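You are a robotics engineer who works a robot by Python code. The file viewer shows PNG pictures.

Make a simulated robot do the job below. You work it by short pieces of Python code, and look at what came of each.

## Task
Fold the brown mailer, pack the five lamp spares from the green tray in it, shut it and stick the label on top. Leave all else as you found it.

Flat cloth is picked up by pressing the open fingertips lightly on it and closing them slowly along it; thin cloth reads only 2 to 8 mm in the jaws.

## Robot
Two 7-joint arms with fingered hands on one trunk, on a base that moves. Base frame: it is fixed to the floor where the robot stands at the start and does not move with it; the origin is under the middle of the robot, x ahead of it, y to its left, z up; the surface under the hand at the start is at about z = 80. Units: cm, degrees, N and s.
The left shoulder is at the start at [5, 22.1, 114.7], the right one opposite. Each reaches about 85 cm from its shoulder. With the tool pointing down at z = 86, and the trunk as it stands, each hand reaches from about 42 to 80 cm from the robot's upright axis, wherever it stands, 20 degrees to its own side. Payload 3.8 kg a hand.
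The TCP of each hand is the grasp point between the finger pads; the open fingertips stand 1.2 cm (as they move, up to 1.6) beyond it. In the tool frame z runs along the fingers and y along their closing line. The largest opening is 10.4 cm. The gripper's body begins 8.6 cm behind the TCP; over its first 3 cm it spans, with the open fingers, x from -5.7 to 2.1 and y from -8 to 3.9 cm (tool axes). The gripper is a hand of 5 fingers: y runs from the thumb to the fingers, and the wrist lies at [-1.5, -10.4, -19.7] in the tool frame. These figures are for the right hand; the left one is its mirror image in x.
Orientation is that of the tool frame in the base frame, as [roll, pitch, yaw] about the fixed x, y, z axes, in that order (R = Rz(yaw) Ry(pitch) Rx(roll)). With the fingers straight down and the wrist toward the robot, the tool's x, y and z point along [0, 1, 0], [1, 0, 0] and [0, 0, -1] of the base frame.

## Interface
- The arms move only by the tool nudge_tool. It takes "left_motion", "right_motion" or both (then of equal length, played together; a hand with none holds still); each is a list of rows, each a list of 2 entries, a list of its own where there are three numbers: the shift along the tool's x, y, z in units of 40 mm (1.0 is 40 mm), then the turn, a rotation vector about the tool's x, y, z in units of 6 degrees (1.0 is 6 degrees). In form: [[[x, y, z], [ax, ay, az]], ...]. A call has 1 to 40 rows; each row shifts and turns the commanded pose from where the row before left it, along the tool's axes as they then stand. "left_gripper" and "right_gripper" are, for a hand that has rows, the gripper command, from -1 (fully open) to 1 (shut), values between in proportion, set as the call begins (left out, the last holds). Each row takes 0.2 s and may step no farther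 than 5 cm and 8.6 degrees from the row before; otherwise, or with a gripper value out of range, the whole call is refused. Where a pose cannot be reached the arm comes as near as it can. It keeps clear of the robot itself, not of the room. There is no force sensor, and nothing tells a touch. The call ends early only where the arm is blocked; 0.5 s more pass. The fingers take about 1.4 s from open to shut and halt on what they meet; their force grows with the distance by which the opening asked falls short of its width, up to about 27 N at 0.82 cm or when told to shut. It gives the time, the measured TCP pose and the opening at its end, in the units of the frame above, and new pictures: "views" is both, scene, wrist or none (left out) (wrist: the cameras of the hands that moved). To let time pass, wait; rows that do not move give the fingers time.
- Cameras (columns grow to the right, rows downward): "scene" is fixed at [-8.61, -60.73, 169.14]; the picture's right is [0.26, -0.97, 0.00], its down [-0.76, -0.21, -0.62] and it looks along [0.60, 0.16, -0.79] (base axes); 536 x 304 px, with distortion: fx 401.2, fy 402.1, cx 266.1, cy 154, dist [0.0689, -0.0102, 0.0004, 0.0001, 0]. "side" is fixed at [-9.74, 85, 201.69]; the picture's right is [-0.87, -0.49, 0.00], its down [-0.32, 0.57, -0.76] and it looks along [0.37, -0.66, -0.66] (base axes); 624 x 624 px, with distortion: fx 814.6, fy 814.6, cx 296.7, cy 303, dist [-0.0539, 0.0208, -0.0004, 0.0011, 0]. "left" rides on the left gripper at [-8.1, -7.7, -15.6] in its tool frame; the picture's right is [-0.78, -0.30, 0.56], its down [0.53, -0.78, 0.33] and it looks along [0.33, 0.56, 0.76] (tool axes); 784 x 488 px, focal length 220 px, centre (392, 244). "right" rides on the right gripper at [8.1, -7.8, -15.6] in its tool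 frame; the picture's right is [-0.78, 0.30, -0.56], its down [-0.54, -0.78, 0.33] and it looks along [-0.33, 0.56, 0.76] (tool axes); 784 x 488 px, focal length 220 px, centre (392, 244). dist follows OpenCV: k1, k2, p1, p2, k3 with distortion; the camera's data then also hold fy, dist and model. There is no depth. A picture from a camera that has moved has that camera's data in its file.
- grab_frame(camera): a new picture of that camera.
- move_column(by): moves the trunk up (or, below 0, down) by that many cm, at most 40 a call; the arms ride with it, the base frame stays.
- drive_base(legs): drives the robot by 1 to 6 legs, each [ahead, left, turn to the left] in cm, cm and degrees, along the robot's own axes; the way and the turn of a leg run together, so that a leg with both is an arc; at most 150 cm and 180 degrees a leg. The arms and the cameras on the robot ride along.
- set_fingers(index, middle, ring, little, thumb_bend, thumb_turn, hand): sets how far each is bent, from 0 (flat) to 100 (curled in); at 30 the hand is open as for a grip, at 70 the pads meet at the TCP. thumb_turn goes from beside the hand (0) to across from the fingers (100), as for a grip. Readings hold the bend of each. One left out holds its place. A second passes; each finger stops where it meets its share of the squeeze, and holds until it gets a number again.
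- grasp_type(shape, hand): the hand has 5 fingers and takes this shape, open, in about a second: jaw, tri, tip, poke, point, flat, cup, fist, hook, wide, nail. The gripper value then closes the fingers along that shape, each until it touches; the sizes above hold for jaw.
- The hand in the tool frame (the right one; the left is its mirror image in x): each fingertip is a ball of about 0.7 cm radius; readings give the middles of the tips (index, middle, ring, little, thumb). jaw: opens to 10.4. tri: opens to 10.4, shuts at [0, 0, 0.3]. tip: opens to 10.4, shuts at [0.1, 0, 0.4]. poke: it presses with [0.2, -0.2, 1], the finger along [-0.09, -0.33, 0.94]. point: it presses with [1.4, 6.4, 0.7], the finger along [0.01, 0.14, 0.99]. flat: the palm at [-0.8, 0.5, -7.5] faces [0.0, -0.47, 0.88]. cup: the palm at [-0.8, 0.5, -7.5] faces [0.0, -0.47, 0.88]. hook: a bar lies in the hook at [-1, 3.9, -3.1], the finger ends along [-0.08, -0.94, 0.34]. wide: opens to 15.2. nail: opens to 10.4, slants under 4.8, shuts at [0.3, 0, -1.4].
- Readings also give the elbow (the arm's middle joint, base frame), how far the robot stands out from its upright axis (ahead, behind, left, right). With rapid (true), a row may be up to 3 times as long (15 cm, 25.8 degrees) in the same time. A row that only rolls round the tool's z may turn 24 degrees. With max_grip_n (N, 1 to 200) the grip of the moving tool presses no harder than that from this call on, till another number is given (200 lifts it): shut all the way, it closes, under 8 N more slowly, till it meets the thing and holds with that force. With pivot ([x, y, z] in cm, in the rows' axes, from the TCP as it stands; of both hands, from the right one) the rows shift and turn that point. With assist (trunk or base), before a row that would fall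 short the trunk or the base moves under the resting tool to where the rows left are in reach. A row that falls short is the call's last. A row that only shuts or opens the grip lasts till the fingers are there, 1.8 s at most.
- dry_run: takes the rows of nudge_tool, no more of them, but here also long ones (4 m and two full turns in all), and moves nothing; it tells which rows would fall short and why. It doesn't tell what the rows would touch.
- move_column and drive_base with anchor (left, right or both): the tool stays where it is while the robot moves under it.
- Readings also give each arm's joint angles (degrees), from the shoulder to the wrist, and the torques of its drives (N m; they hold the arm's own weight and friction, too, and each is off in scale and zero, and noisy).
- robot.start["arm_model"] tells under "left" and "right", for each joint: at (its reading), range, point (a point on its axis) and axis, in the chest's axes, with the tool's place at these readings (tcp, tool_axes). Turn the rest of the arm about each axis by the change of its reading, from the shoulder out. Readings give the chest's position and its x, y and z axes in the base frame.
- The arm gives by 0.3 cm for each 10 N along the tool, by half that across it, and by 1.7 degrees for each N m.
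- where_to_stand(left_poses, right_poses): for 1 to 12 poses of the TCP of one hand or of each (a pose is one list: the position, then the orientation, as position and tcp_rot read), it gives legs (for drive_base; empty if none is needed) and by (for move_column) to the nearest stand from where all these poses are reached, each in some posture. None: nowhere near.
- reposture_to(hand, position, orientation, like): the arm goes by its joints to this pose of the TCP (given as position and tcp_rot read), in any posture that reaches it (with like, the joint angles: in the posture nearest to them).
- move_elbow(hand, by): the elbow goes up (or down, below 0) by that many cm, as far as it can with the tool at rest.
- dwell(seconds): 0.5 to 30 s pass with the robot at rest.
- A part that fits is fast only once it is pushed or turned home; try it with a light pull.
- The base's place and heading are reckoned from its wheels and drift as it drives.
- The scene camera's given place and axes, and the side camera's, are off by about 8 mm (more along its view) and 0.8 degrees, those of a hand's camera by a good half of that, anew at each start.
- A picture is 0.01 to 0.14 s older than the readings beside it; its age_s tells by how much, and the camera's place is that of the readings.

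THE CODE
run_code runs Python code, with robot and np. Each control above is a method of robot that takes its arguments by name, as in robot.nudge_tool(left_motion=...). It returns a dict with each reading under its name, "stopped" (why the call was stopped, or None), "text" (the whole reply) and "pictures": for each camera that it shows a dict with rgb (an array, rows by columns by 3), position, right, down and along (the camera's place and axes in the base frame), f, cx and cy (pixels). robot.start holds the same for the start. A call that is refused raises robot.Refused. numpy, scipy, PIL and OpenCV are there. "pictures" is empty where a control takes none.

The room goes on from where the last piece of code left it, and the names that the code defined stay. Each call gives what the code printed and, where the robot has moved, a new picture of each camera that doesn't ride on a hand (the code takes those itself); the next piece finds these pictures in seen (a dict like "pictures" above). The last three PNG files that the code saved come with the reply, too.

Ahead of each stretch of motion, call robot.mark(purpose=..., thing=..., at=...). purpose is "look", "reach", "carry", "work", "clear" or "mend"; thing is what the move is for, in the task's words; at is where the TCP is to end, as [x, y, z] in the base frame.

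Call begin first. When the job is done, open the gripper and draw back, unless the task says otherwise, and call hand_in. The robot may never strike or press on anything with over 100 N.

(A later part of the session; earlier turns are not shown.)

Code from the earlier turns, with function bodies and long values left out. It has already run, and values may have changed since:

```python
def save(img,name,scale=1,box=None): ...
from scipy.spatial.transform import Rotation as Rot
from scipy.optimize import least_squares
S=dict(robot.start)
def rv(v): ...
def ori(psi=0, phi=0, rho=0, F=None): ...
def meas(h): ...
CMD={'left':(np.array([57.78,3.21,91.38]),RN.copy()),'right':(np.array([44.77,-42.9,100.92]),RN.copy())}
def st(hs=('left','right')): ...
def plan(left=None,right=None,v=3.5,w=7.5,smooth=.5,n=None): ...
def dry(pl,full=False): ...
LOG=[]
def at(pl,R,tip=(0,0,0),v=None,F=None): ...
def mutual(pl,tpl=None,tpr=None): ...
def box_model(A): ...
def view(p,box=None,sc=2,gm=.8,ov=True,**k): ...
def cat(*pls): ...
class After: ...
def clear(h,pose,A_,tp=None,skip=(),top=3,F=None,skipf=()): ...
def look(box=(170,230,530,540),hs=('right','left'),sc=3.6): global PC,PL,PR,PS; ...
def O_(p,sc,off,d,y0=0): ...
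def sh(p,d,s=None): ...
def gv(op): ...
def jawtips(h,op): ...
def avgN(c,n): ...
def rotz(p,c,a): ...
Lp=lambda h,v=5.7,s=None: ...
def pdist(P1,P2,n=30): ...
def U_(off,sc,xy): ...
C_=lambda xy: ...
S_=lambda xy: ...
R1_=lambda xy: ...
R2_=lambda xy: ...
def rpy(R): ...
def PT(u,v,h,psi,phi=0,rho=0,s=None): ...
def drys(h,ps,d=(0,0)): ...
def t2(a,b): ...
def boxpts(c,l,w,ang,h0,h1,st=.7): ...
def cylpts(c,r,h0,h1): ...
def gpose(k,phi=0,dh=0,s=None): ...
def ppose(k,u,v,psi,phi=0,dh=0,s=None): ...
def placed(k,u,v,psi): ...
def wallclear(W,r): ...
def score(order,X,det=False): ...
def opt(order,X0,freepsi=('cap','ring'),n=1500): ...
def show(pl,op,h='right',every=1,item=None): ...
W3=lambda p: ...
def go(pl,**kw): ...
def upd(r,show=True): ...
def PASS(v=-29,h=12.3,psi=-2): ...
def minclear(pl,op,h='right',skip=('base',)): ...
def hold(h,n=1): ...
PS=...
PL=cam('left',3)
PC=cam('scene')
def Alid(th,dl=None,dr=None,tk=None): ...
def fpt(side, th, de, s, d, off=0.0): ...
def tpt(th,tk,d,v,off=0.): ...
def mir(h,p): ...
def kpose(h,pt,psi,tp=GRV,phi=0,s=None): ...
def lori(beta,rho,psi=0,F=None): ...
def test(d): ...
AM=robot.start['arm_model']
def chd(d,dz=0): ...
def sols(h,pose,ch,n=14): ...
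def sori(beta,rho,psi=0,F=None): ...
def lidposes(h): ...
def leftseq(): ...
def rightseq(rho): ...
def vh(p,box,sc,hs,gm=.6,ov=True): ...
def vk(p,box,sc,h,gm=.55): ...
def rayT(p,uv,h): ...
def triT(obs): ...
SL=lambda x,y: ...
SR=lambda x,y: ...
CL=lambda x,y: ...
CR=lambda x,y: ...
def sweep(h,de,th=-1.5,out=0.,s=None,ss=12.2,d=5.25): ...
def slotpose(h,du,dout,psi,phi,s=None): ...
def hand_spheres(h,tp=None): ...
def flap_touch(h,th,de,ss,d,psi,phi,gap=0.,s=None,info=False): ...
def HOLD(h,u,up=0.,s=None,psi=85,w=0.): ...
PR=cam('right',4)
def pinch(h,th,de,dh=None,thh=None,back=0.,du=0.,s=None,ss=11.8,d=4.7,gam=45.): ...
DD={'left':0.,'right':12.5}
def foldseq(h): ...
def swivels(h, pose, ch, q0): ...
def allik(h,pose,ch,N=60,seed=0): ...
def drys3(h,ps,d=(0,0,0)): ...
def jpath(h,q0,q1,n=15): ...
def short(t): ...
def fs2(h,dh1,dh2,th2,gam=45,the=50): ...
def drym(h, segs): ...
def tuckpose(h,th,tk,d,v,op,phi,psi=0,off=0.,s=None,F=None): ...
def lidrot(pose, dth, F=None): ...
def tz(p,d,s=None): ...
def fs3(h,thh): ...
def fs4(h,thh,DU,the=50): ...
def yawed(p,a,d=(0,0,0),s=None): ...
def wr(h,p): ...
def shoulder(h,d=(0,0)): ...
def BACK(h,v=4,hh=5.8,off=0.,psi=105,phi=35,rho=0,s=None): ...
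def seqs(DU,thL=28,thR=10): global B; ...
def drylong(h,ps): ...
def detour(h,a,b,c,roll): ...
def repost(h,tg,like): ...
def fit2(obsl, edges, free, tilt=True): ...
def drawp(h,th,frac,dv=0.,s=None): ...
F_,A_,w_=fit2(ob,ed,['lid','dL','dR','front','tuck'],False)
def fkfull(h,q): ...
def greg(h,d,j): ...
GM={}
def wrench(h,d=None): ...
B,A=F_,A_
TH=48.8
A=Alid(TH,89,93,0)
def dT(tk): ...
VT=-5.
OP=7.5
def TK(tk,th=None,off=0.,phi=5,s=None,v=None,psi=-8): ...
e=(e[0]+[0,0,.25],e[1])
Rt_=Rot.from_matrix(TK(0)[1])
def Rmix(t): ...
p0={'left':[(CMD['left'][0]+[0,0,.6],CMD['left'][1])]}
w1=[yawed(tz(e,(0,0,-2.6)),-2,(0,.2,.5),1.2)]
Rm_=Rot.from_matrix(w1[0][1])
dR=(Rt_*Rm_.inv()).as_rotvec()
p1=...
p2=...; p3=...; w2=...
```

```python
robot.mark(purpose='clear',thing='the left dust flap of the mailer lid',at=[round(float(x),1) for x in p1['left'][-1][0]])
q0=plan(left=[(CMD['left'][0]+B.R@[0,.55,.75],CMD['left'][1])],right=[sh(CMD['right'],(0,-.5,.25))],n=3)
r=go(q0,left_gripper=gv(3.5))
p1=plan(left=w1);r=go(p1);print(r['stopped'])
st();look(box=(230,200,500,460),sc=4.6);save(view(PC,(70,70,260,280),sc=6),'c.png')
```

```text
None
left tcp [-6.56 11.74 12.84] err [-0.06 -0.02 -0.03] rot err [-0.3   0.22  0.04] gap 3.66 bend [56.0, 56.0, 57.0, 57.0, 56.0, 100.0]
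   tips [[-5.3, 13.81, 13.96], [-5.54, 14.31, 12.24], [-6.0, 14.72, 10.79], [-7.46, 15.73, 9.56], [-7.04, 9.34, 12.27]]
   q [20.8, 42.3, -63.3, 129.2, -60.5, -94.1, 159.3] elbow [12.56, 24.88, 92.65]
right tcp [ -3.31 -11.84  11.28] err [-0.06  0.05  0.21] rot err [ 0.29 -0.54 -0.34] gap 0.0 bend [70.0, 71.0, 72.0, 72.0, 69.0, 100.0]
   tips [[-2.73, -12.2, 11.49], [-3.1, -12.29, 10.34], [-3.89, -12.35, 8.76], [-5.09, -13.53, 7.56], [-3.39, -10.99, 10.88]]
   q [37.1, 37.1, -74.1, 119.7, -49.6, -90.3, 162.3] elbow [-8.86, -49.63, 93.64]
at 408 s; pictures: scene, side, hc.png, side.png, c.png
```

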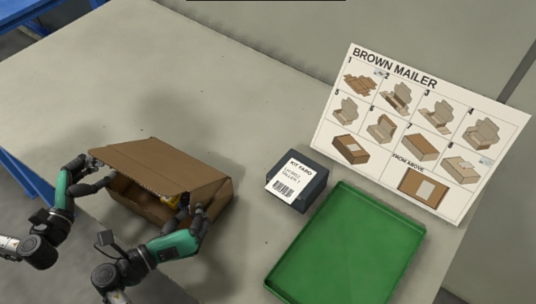

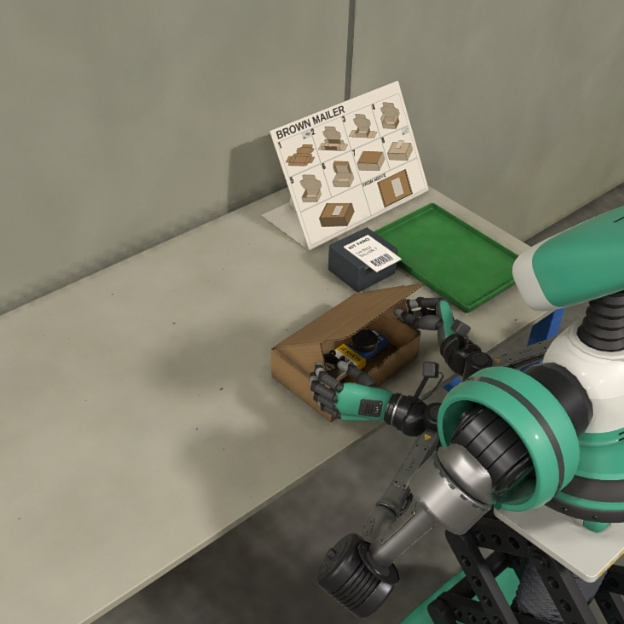

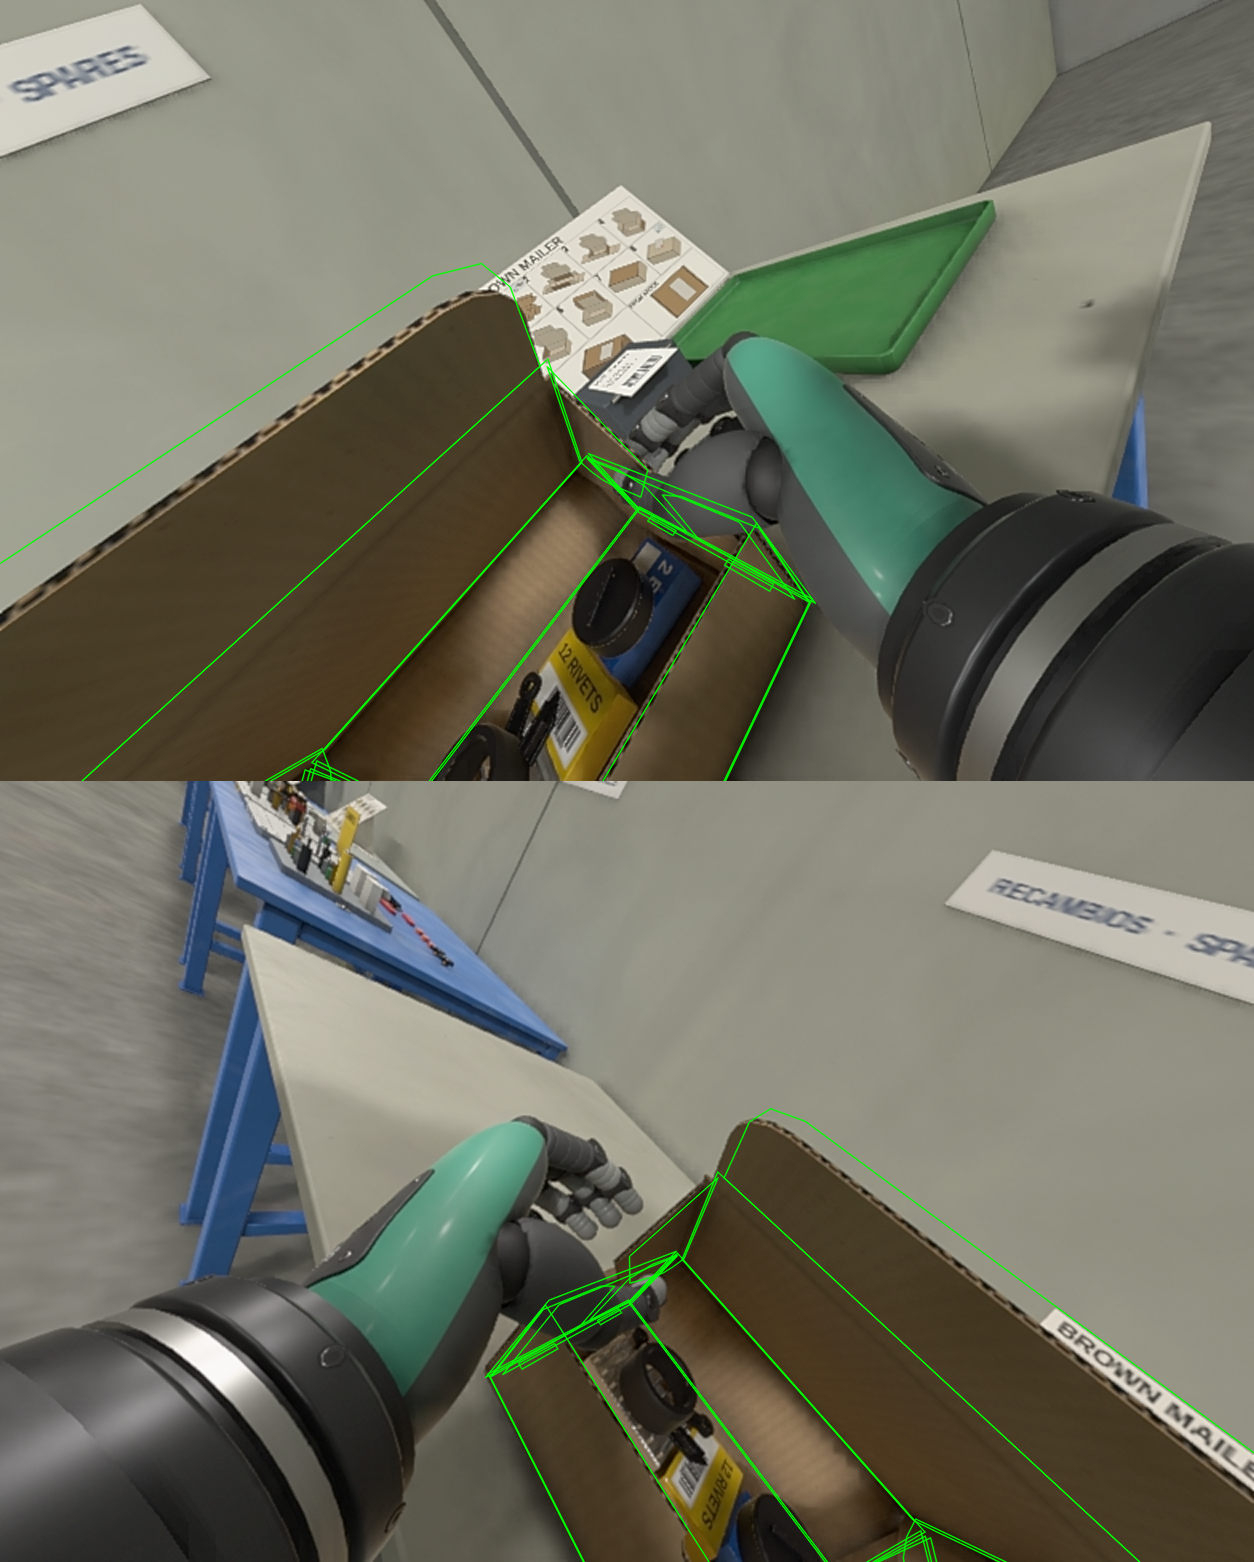

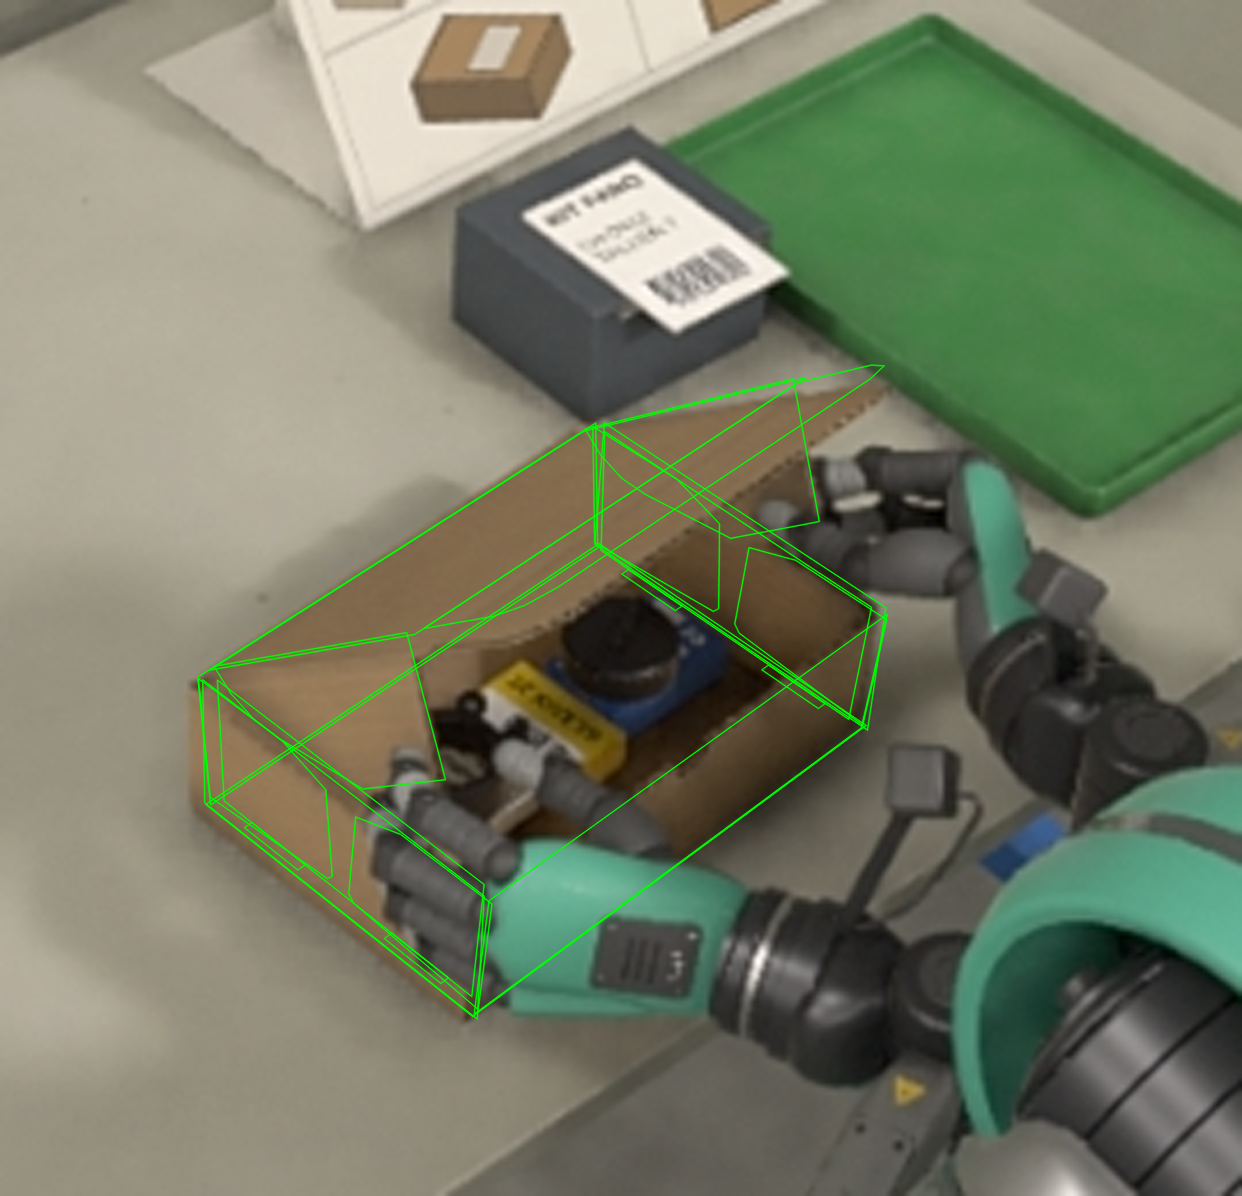

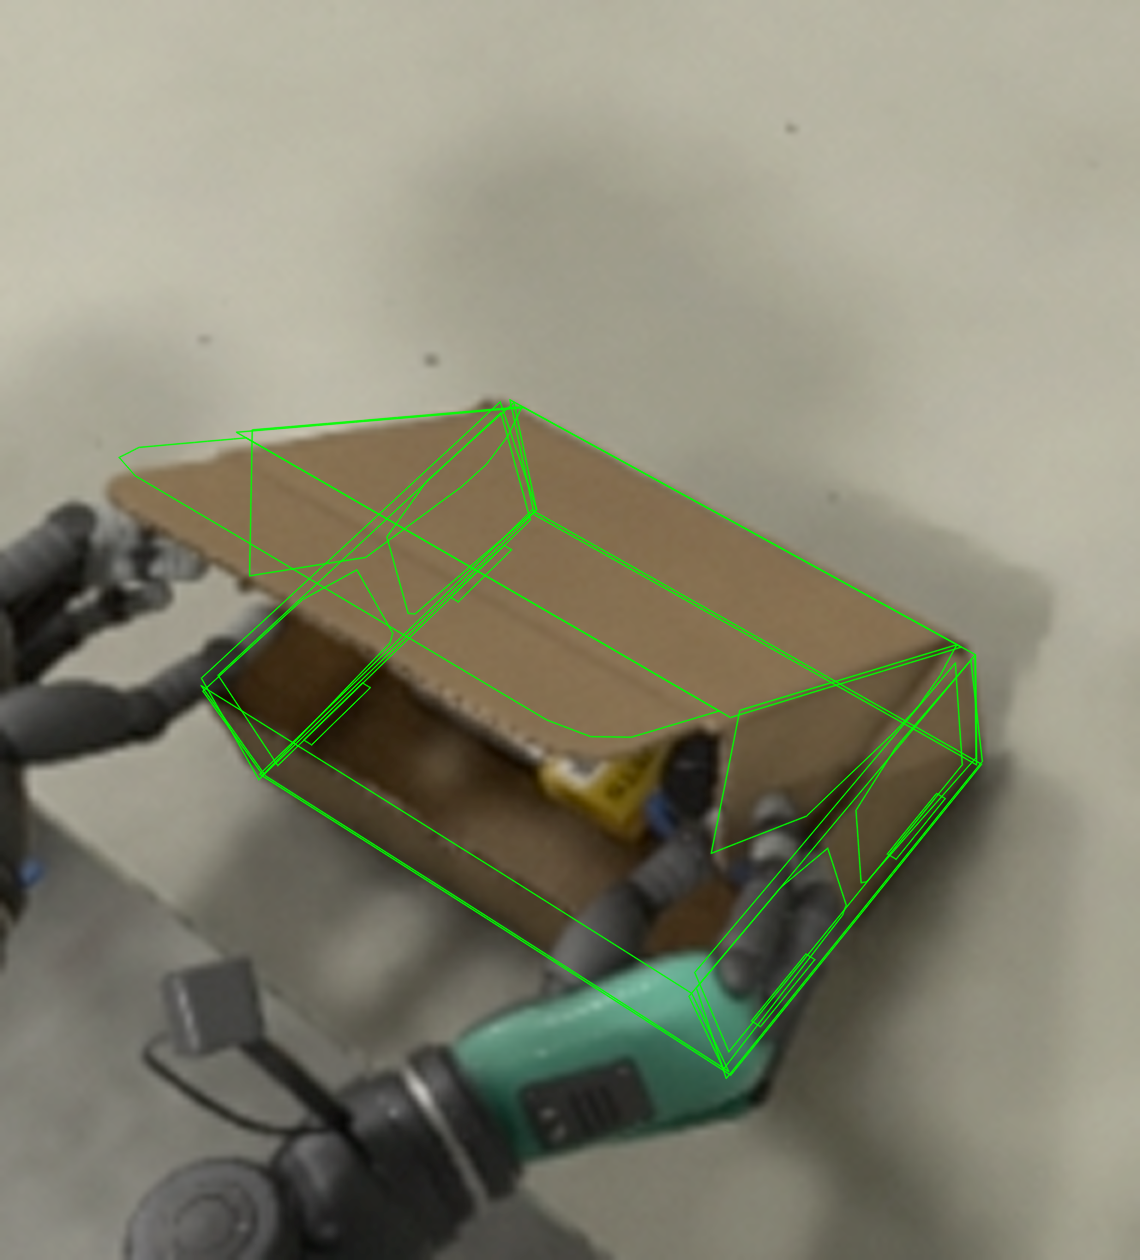

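```python
ob=O_(PR,1.6,(0,0),[(('lid',3),(545,377)),(('lid',0),(575,465))])+O_(PL,1.6,(0,0),[(('lid',2),(707,1176)),(('dL',5),(616,1262))],781)
ob+=O_(PS,4.6,(230,200),[(('sL',1),(192,802)),(('sL',0),(468,1020)),(('sL',2),(193,685)),(('front',3),(880,615)),(('lid',2),(412,655))])
ob+=O_(PC,6,(70,70),[(('lid',2),(218,455)),(('lid',3),(728,735)),(('dL',5),(245,588))])
ed=O_(PR,1.6,(0,0),[(('front',2,3),(740,545)),(('front',2,3),(600,775)),(('tuck',4,5),(200,470)),(('tuck',4,5),(400,330))])+O_(PL,1.6,(0,0),[(('tuck',4,5),(900,1215)),(('tuck',4,5),(1200,1443)),(('front',2,3),(580,1358)),(('front',2,3),(700,1545))],781)
F_,A_,w_=fit2(ob,ed,['lid','dL'],False)
B,A=F_,A_;TH=A['back']+A['lid']-90;A['dR']=90
Rm_=Rot.from_matrix(CMD['left'][1]);Rt_=Rot.from_matrix(TK(0)[1]);dR=(Rt_*Rm_.inv()).as_rotvec()
w2=[(B.w((-6.6,15.8,13.4)),Rmix(.08)),(B.w((-1.5,18.3,16.3)),Rmix(.3)),(B.w((0.3,14.2,23)),Rmix(.6)),(B.w((-1.5,3,26)),Rmix(.9)),TK(0,off=2.2),TK(0,off=.6,s=1.)]
p2=plan(left=w2,v=3.,w=7)
for op in(3.5,OP): print(op,len(p2['left']),[clear('left',p,A,jawtips('left',op),top=1)[0][0] for p in p2['left']],mutual(p2,jawtips('left',op),'shut'))
with After(p2): p3=plan(left=[TK(t) for t in range(0,66,13)],v=.7)
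dry(cat(p2,p3))
print([round(float(np.linalg.norm(wr('left',p)-shoulder('left'))),0) for p in p2['left']])
M=box_model(A);Rm,tm=M['_dR'];l=(B.l(np.array(S['right_fingertips'])@meas('right')[1].T+meas('right')[0])-tm)@Rm;print(np.c_[l[:,0]-15.92,abs(l[:,1])-11.8,l[:,2]].round(1).tolist())
```

```text
in B0 [5.67 0.9  0.  ] yaw -0.88 tilt [-0.  0.] {'lid': 56.3, 'dL': 90.9} theta 50.8 resid [3.9 1.  2.8 3.4 1.6 1.  0.1 0.6 0.8 2.5 2.6 0.9 1.4 0.8 0.2 0.5 0.7 2.3 0.2 0.3]
3.5 20 [1.7, 1.4, 2.1, 2.5, 3.4, 3.7, 2.9, 2.5, 2.8, 3.6, 3.7, 4.0, 4.3, 4.6, 4.5, 4.2, 3.8, 3.1, 2.3, 2.1] (7.2, 0, 'wrist', 'wrist')
7.5 20 [3.4, 2.3, 1.7, 1.5, 2.0, 2.4, 1.9, 1.2, 1.3, 1.8, 2.1, 2.4, 2.7, 3.1, 3.1, 2.8, 2.4, 1.7, 0.9, 0.8] (7.2, 0, 'wrist', 'wrist')
32 rows: every row is in reach
[32.0, 30.0, 28.0, 27.0, 27.0, 27.0, 27.0, 27.0, 27.0, 28.0, 29.0, 31.0, 33.0, 35.0, 37.0, 39.0, 41.0, 41.0, 41.0, 41.0]
[[11.9, 4.6, -0.7], [11.4, 5.7, -0.8], [11.0, 7.5, -0.9], [11.2, 9.2, -2.0], [12.0, 5.5, 0.5]]
at 408 s; pictures: scene, side
```

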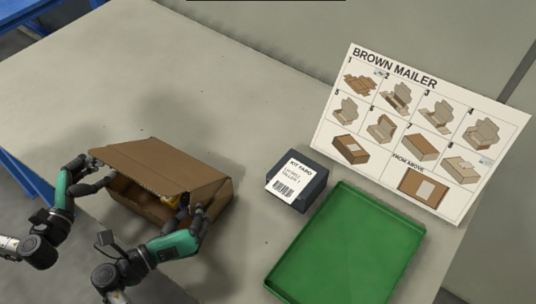

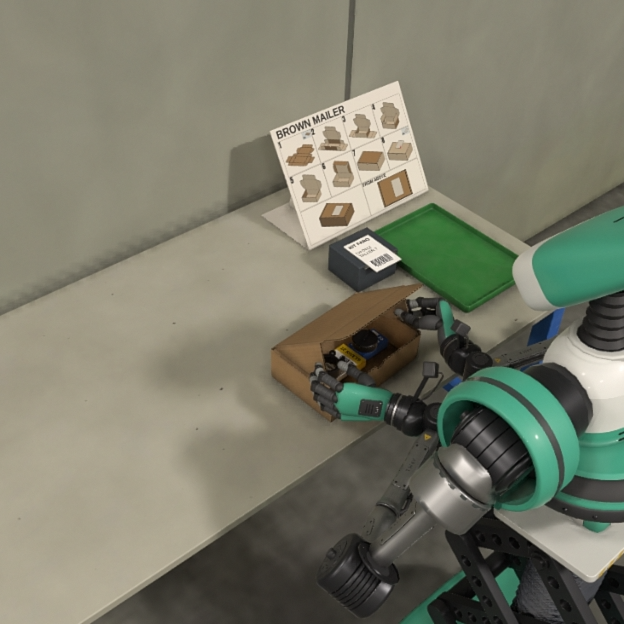

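```python
robot.mark(purpose='reach',thing='the tuck flap of the mailer lid',at=[round(float(x),1) for x in p2['left'][-1][0]])
pl=dict(p2);pl['right']=[CMD['right']]*len(p2['left'])
r=go(pl,left_gripper=gv(OP),max_grip_n=24);print(r['stopped'])
st();look(box=(230,200,500,460),sc=4.6);save(view(PC,(70,70,260,280),sc=6),'c.png')
```

```text
None
left tcp [-2.73 -5.68 23.2 ] err [-0.09 -0.05 -0.08] rot err [ 0.09 -0.11  0.29] gap 7.37 bend [42.0, 41.0, 41.0, 42.0, 42.0, 99.0]
   tips [[1.49, -6.87, 23.15], [1.83, -5.17, 23.17], [2.12, -3.63, 23.62], [2.26, -2.04, 25.0], [-7.19, -5.08, 22.53]]
   q [82.1, 20.7, -62.8, 109.6, 39.9, -101.9, 65.9] elbow [28.68, 8.18, 108.54]
right tcp [ -3.54 -12.27  11.11] err [-0.05  0.04  0.04] rot err [ 0.18 -0.09 -0.29] gap 0.0 bend [70.0, 72.0, 73.0, 72.0, 69.0, 100.0]
   tips [[-3.02, -12.43, 11.64], [-3.39, -12.7, 10.01], [-4.23, -12.66, 8.47], [-5.32, -13.77, 7.42], [-3.53, -11.38, 11.01]]
   q [37.1, 37.0, -74.0, 119.7, -49.3, -90.3, 161.9] elbow [-8.86, -49.63, 93.64]
at 413 s; pictures: scene, side, hc.png, side.png, c.png
```

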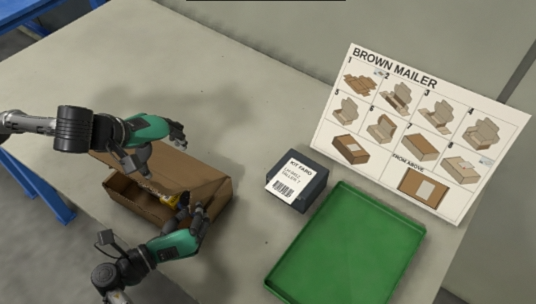

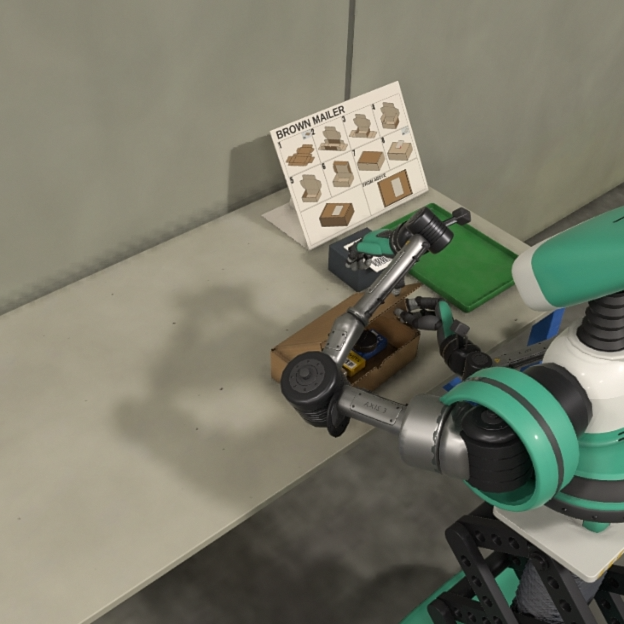

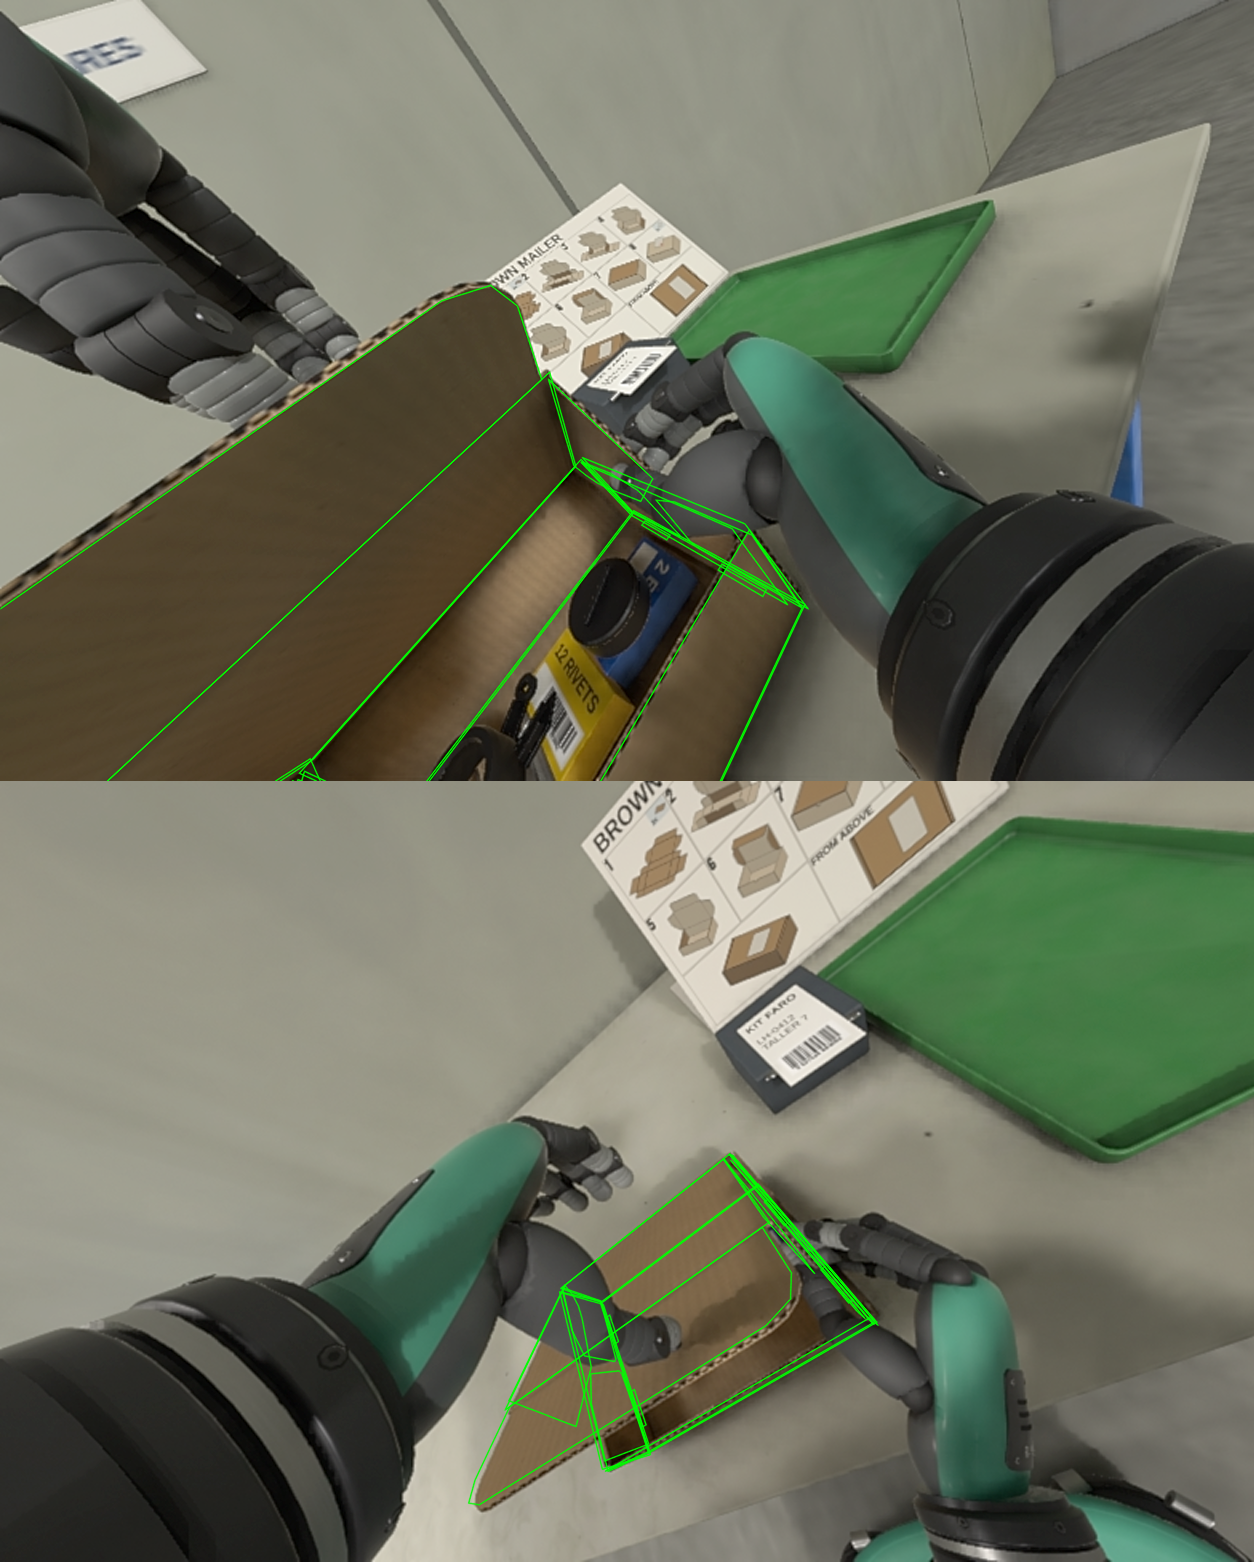

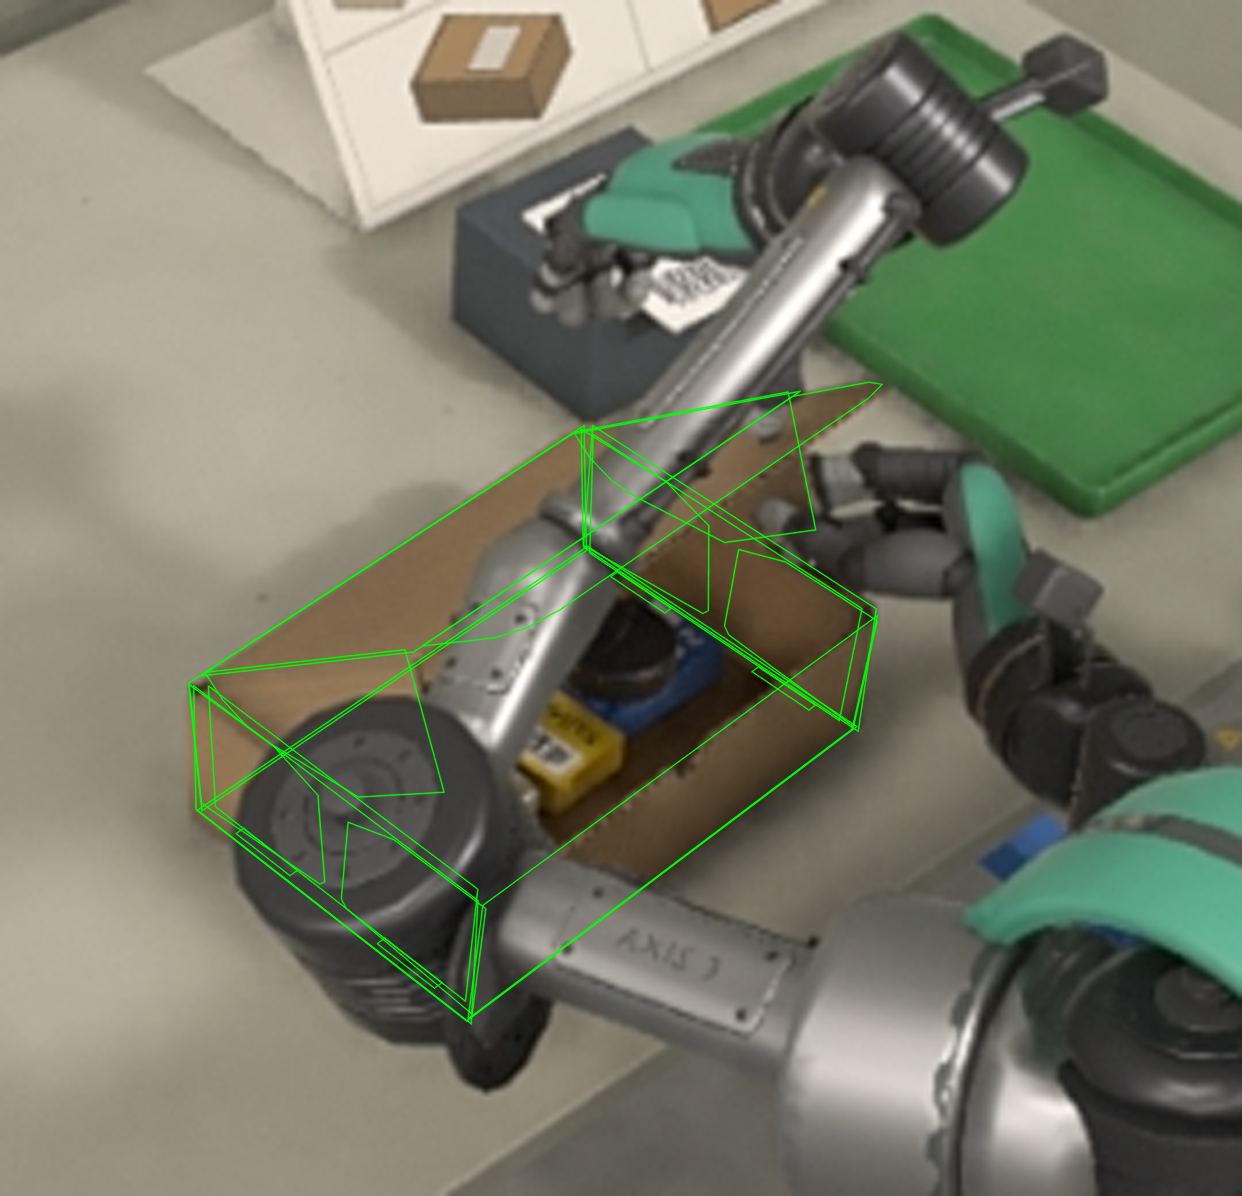

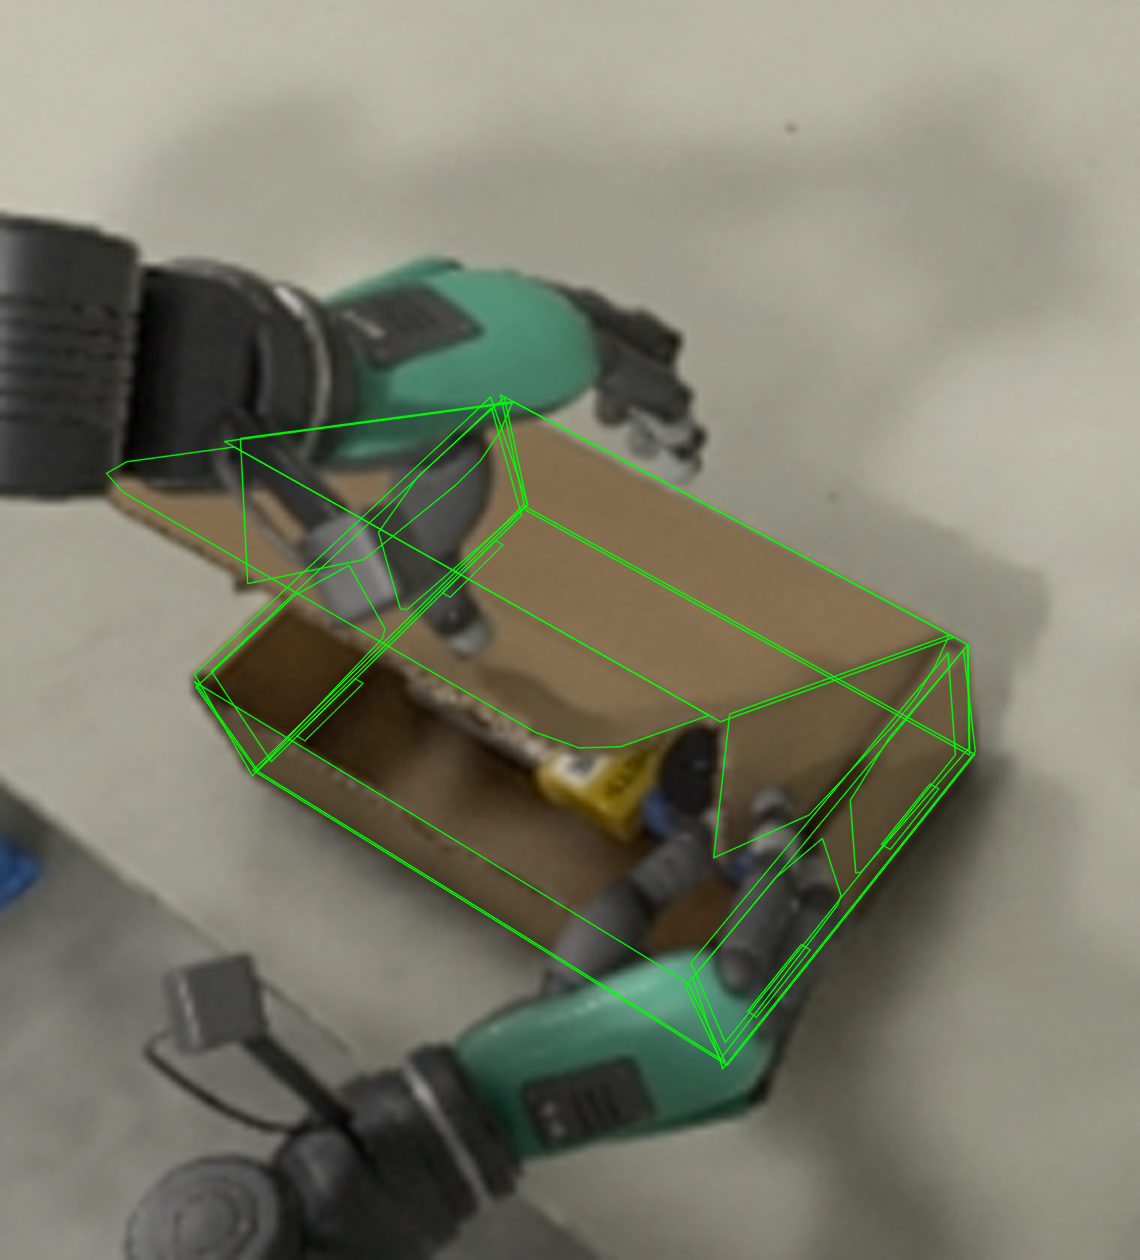

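```python
def dT(tk): return 5.8-.017*min(tk,40)-.0125*max(0,tk-40)
pl=plan(left=[TK(t) for t in (0,10,20,30,40)],v=.6)
robot.mark(purpose='work',thing='the tuck flap of the mailer lid',at=[round(float(x),1) for x in pl['left'][-1][0]])
r=go(pl);print(r['stopped']);A['tuck']=36
st();print(*wrench('left')[:4],*wrench('right')[:4]);look(box=(230,200,500,460),sc=4.6);save(view(PC,(70,70,260,280),sc=6),'c.png')
```

```text
None
left tcp [-4.43 -5.63 19.28] err [-0.18 -0.   -0.04] rot err [0.04 0.3  0.19] gap 7.51 bend [42.0, 41.0, 41.0, 42.0, 41.0, 99.0]
   tips [[-0.21, -6.83, 19.21], [0.13, -5.13, 19.21], [0.43, -3.59, 19.66], [0.58, -2.0, 21.04], [-8.89, -5.03, 18.64]]
   q [78.4, 22.5, -66.0, 113.3, 37.1, -100.4, 69.3] elbow [28.12, 9.13, 106.7]
right tcp [ -3.55 -12.35  11.1 ] err [-0.06 -0.04  0.03] rot err [ 0.18 -0.09 -0.29] gap 0.0 bend [70.0, 72.0, 73.0, 72.0, 69.0, 100.0]
   tips [[-2.93, -12.61, 11.58], [-3.39, -12.79, 10.0], [-4.24, -12.75, 8.46], [-5.36, -13.96, 7.26], [-3.52, -11.45, 10.93]]
   q [37.0, 37.0, -74.2, 119.4, -49.4, -90.3, 162.1] elbow [-8.86, -49.63, 93.64]
F [  0.8   0.6 -11.9] M [-0.39 -0.75  0.05] F [-0.4 -1.4 11.9] M [-0.65 -0.61  0.01]
at 415 s; pictures: scene, side, hc.png, side.png, c.png
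```

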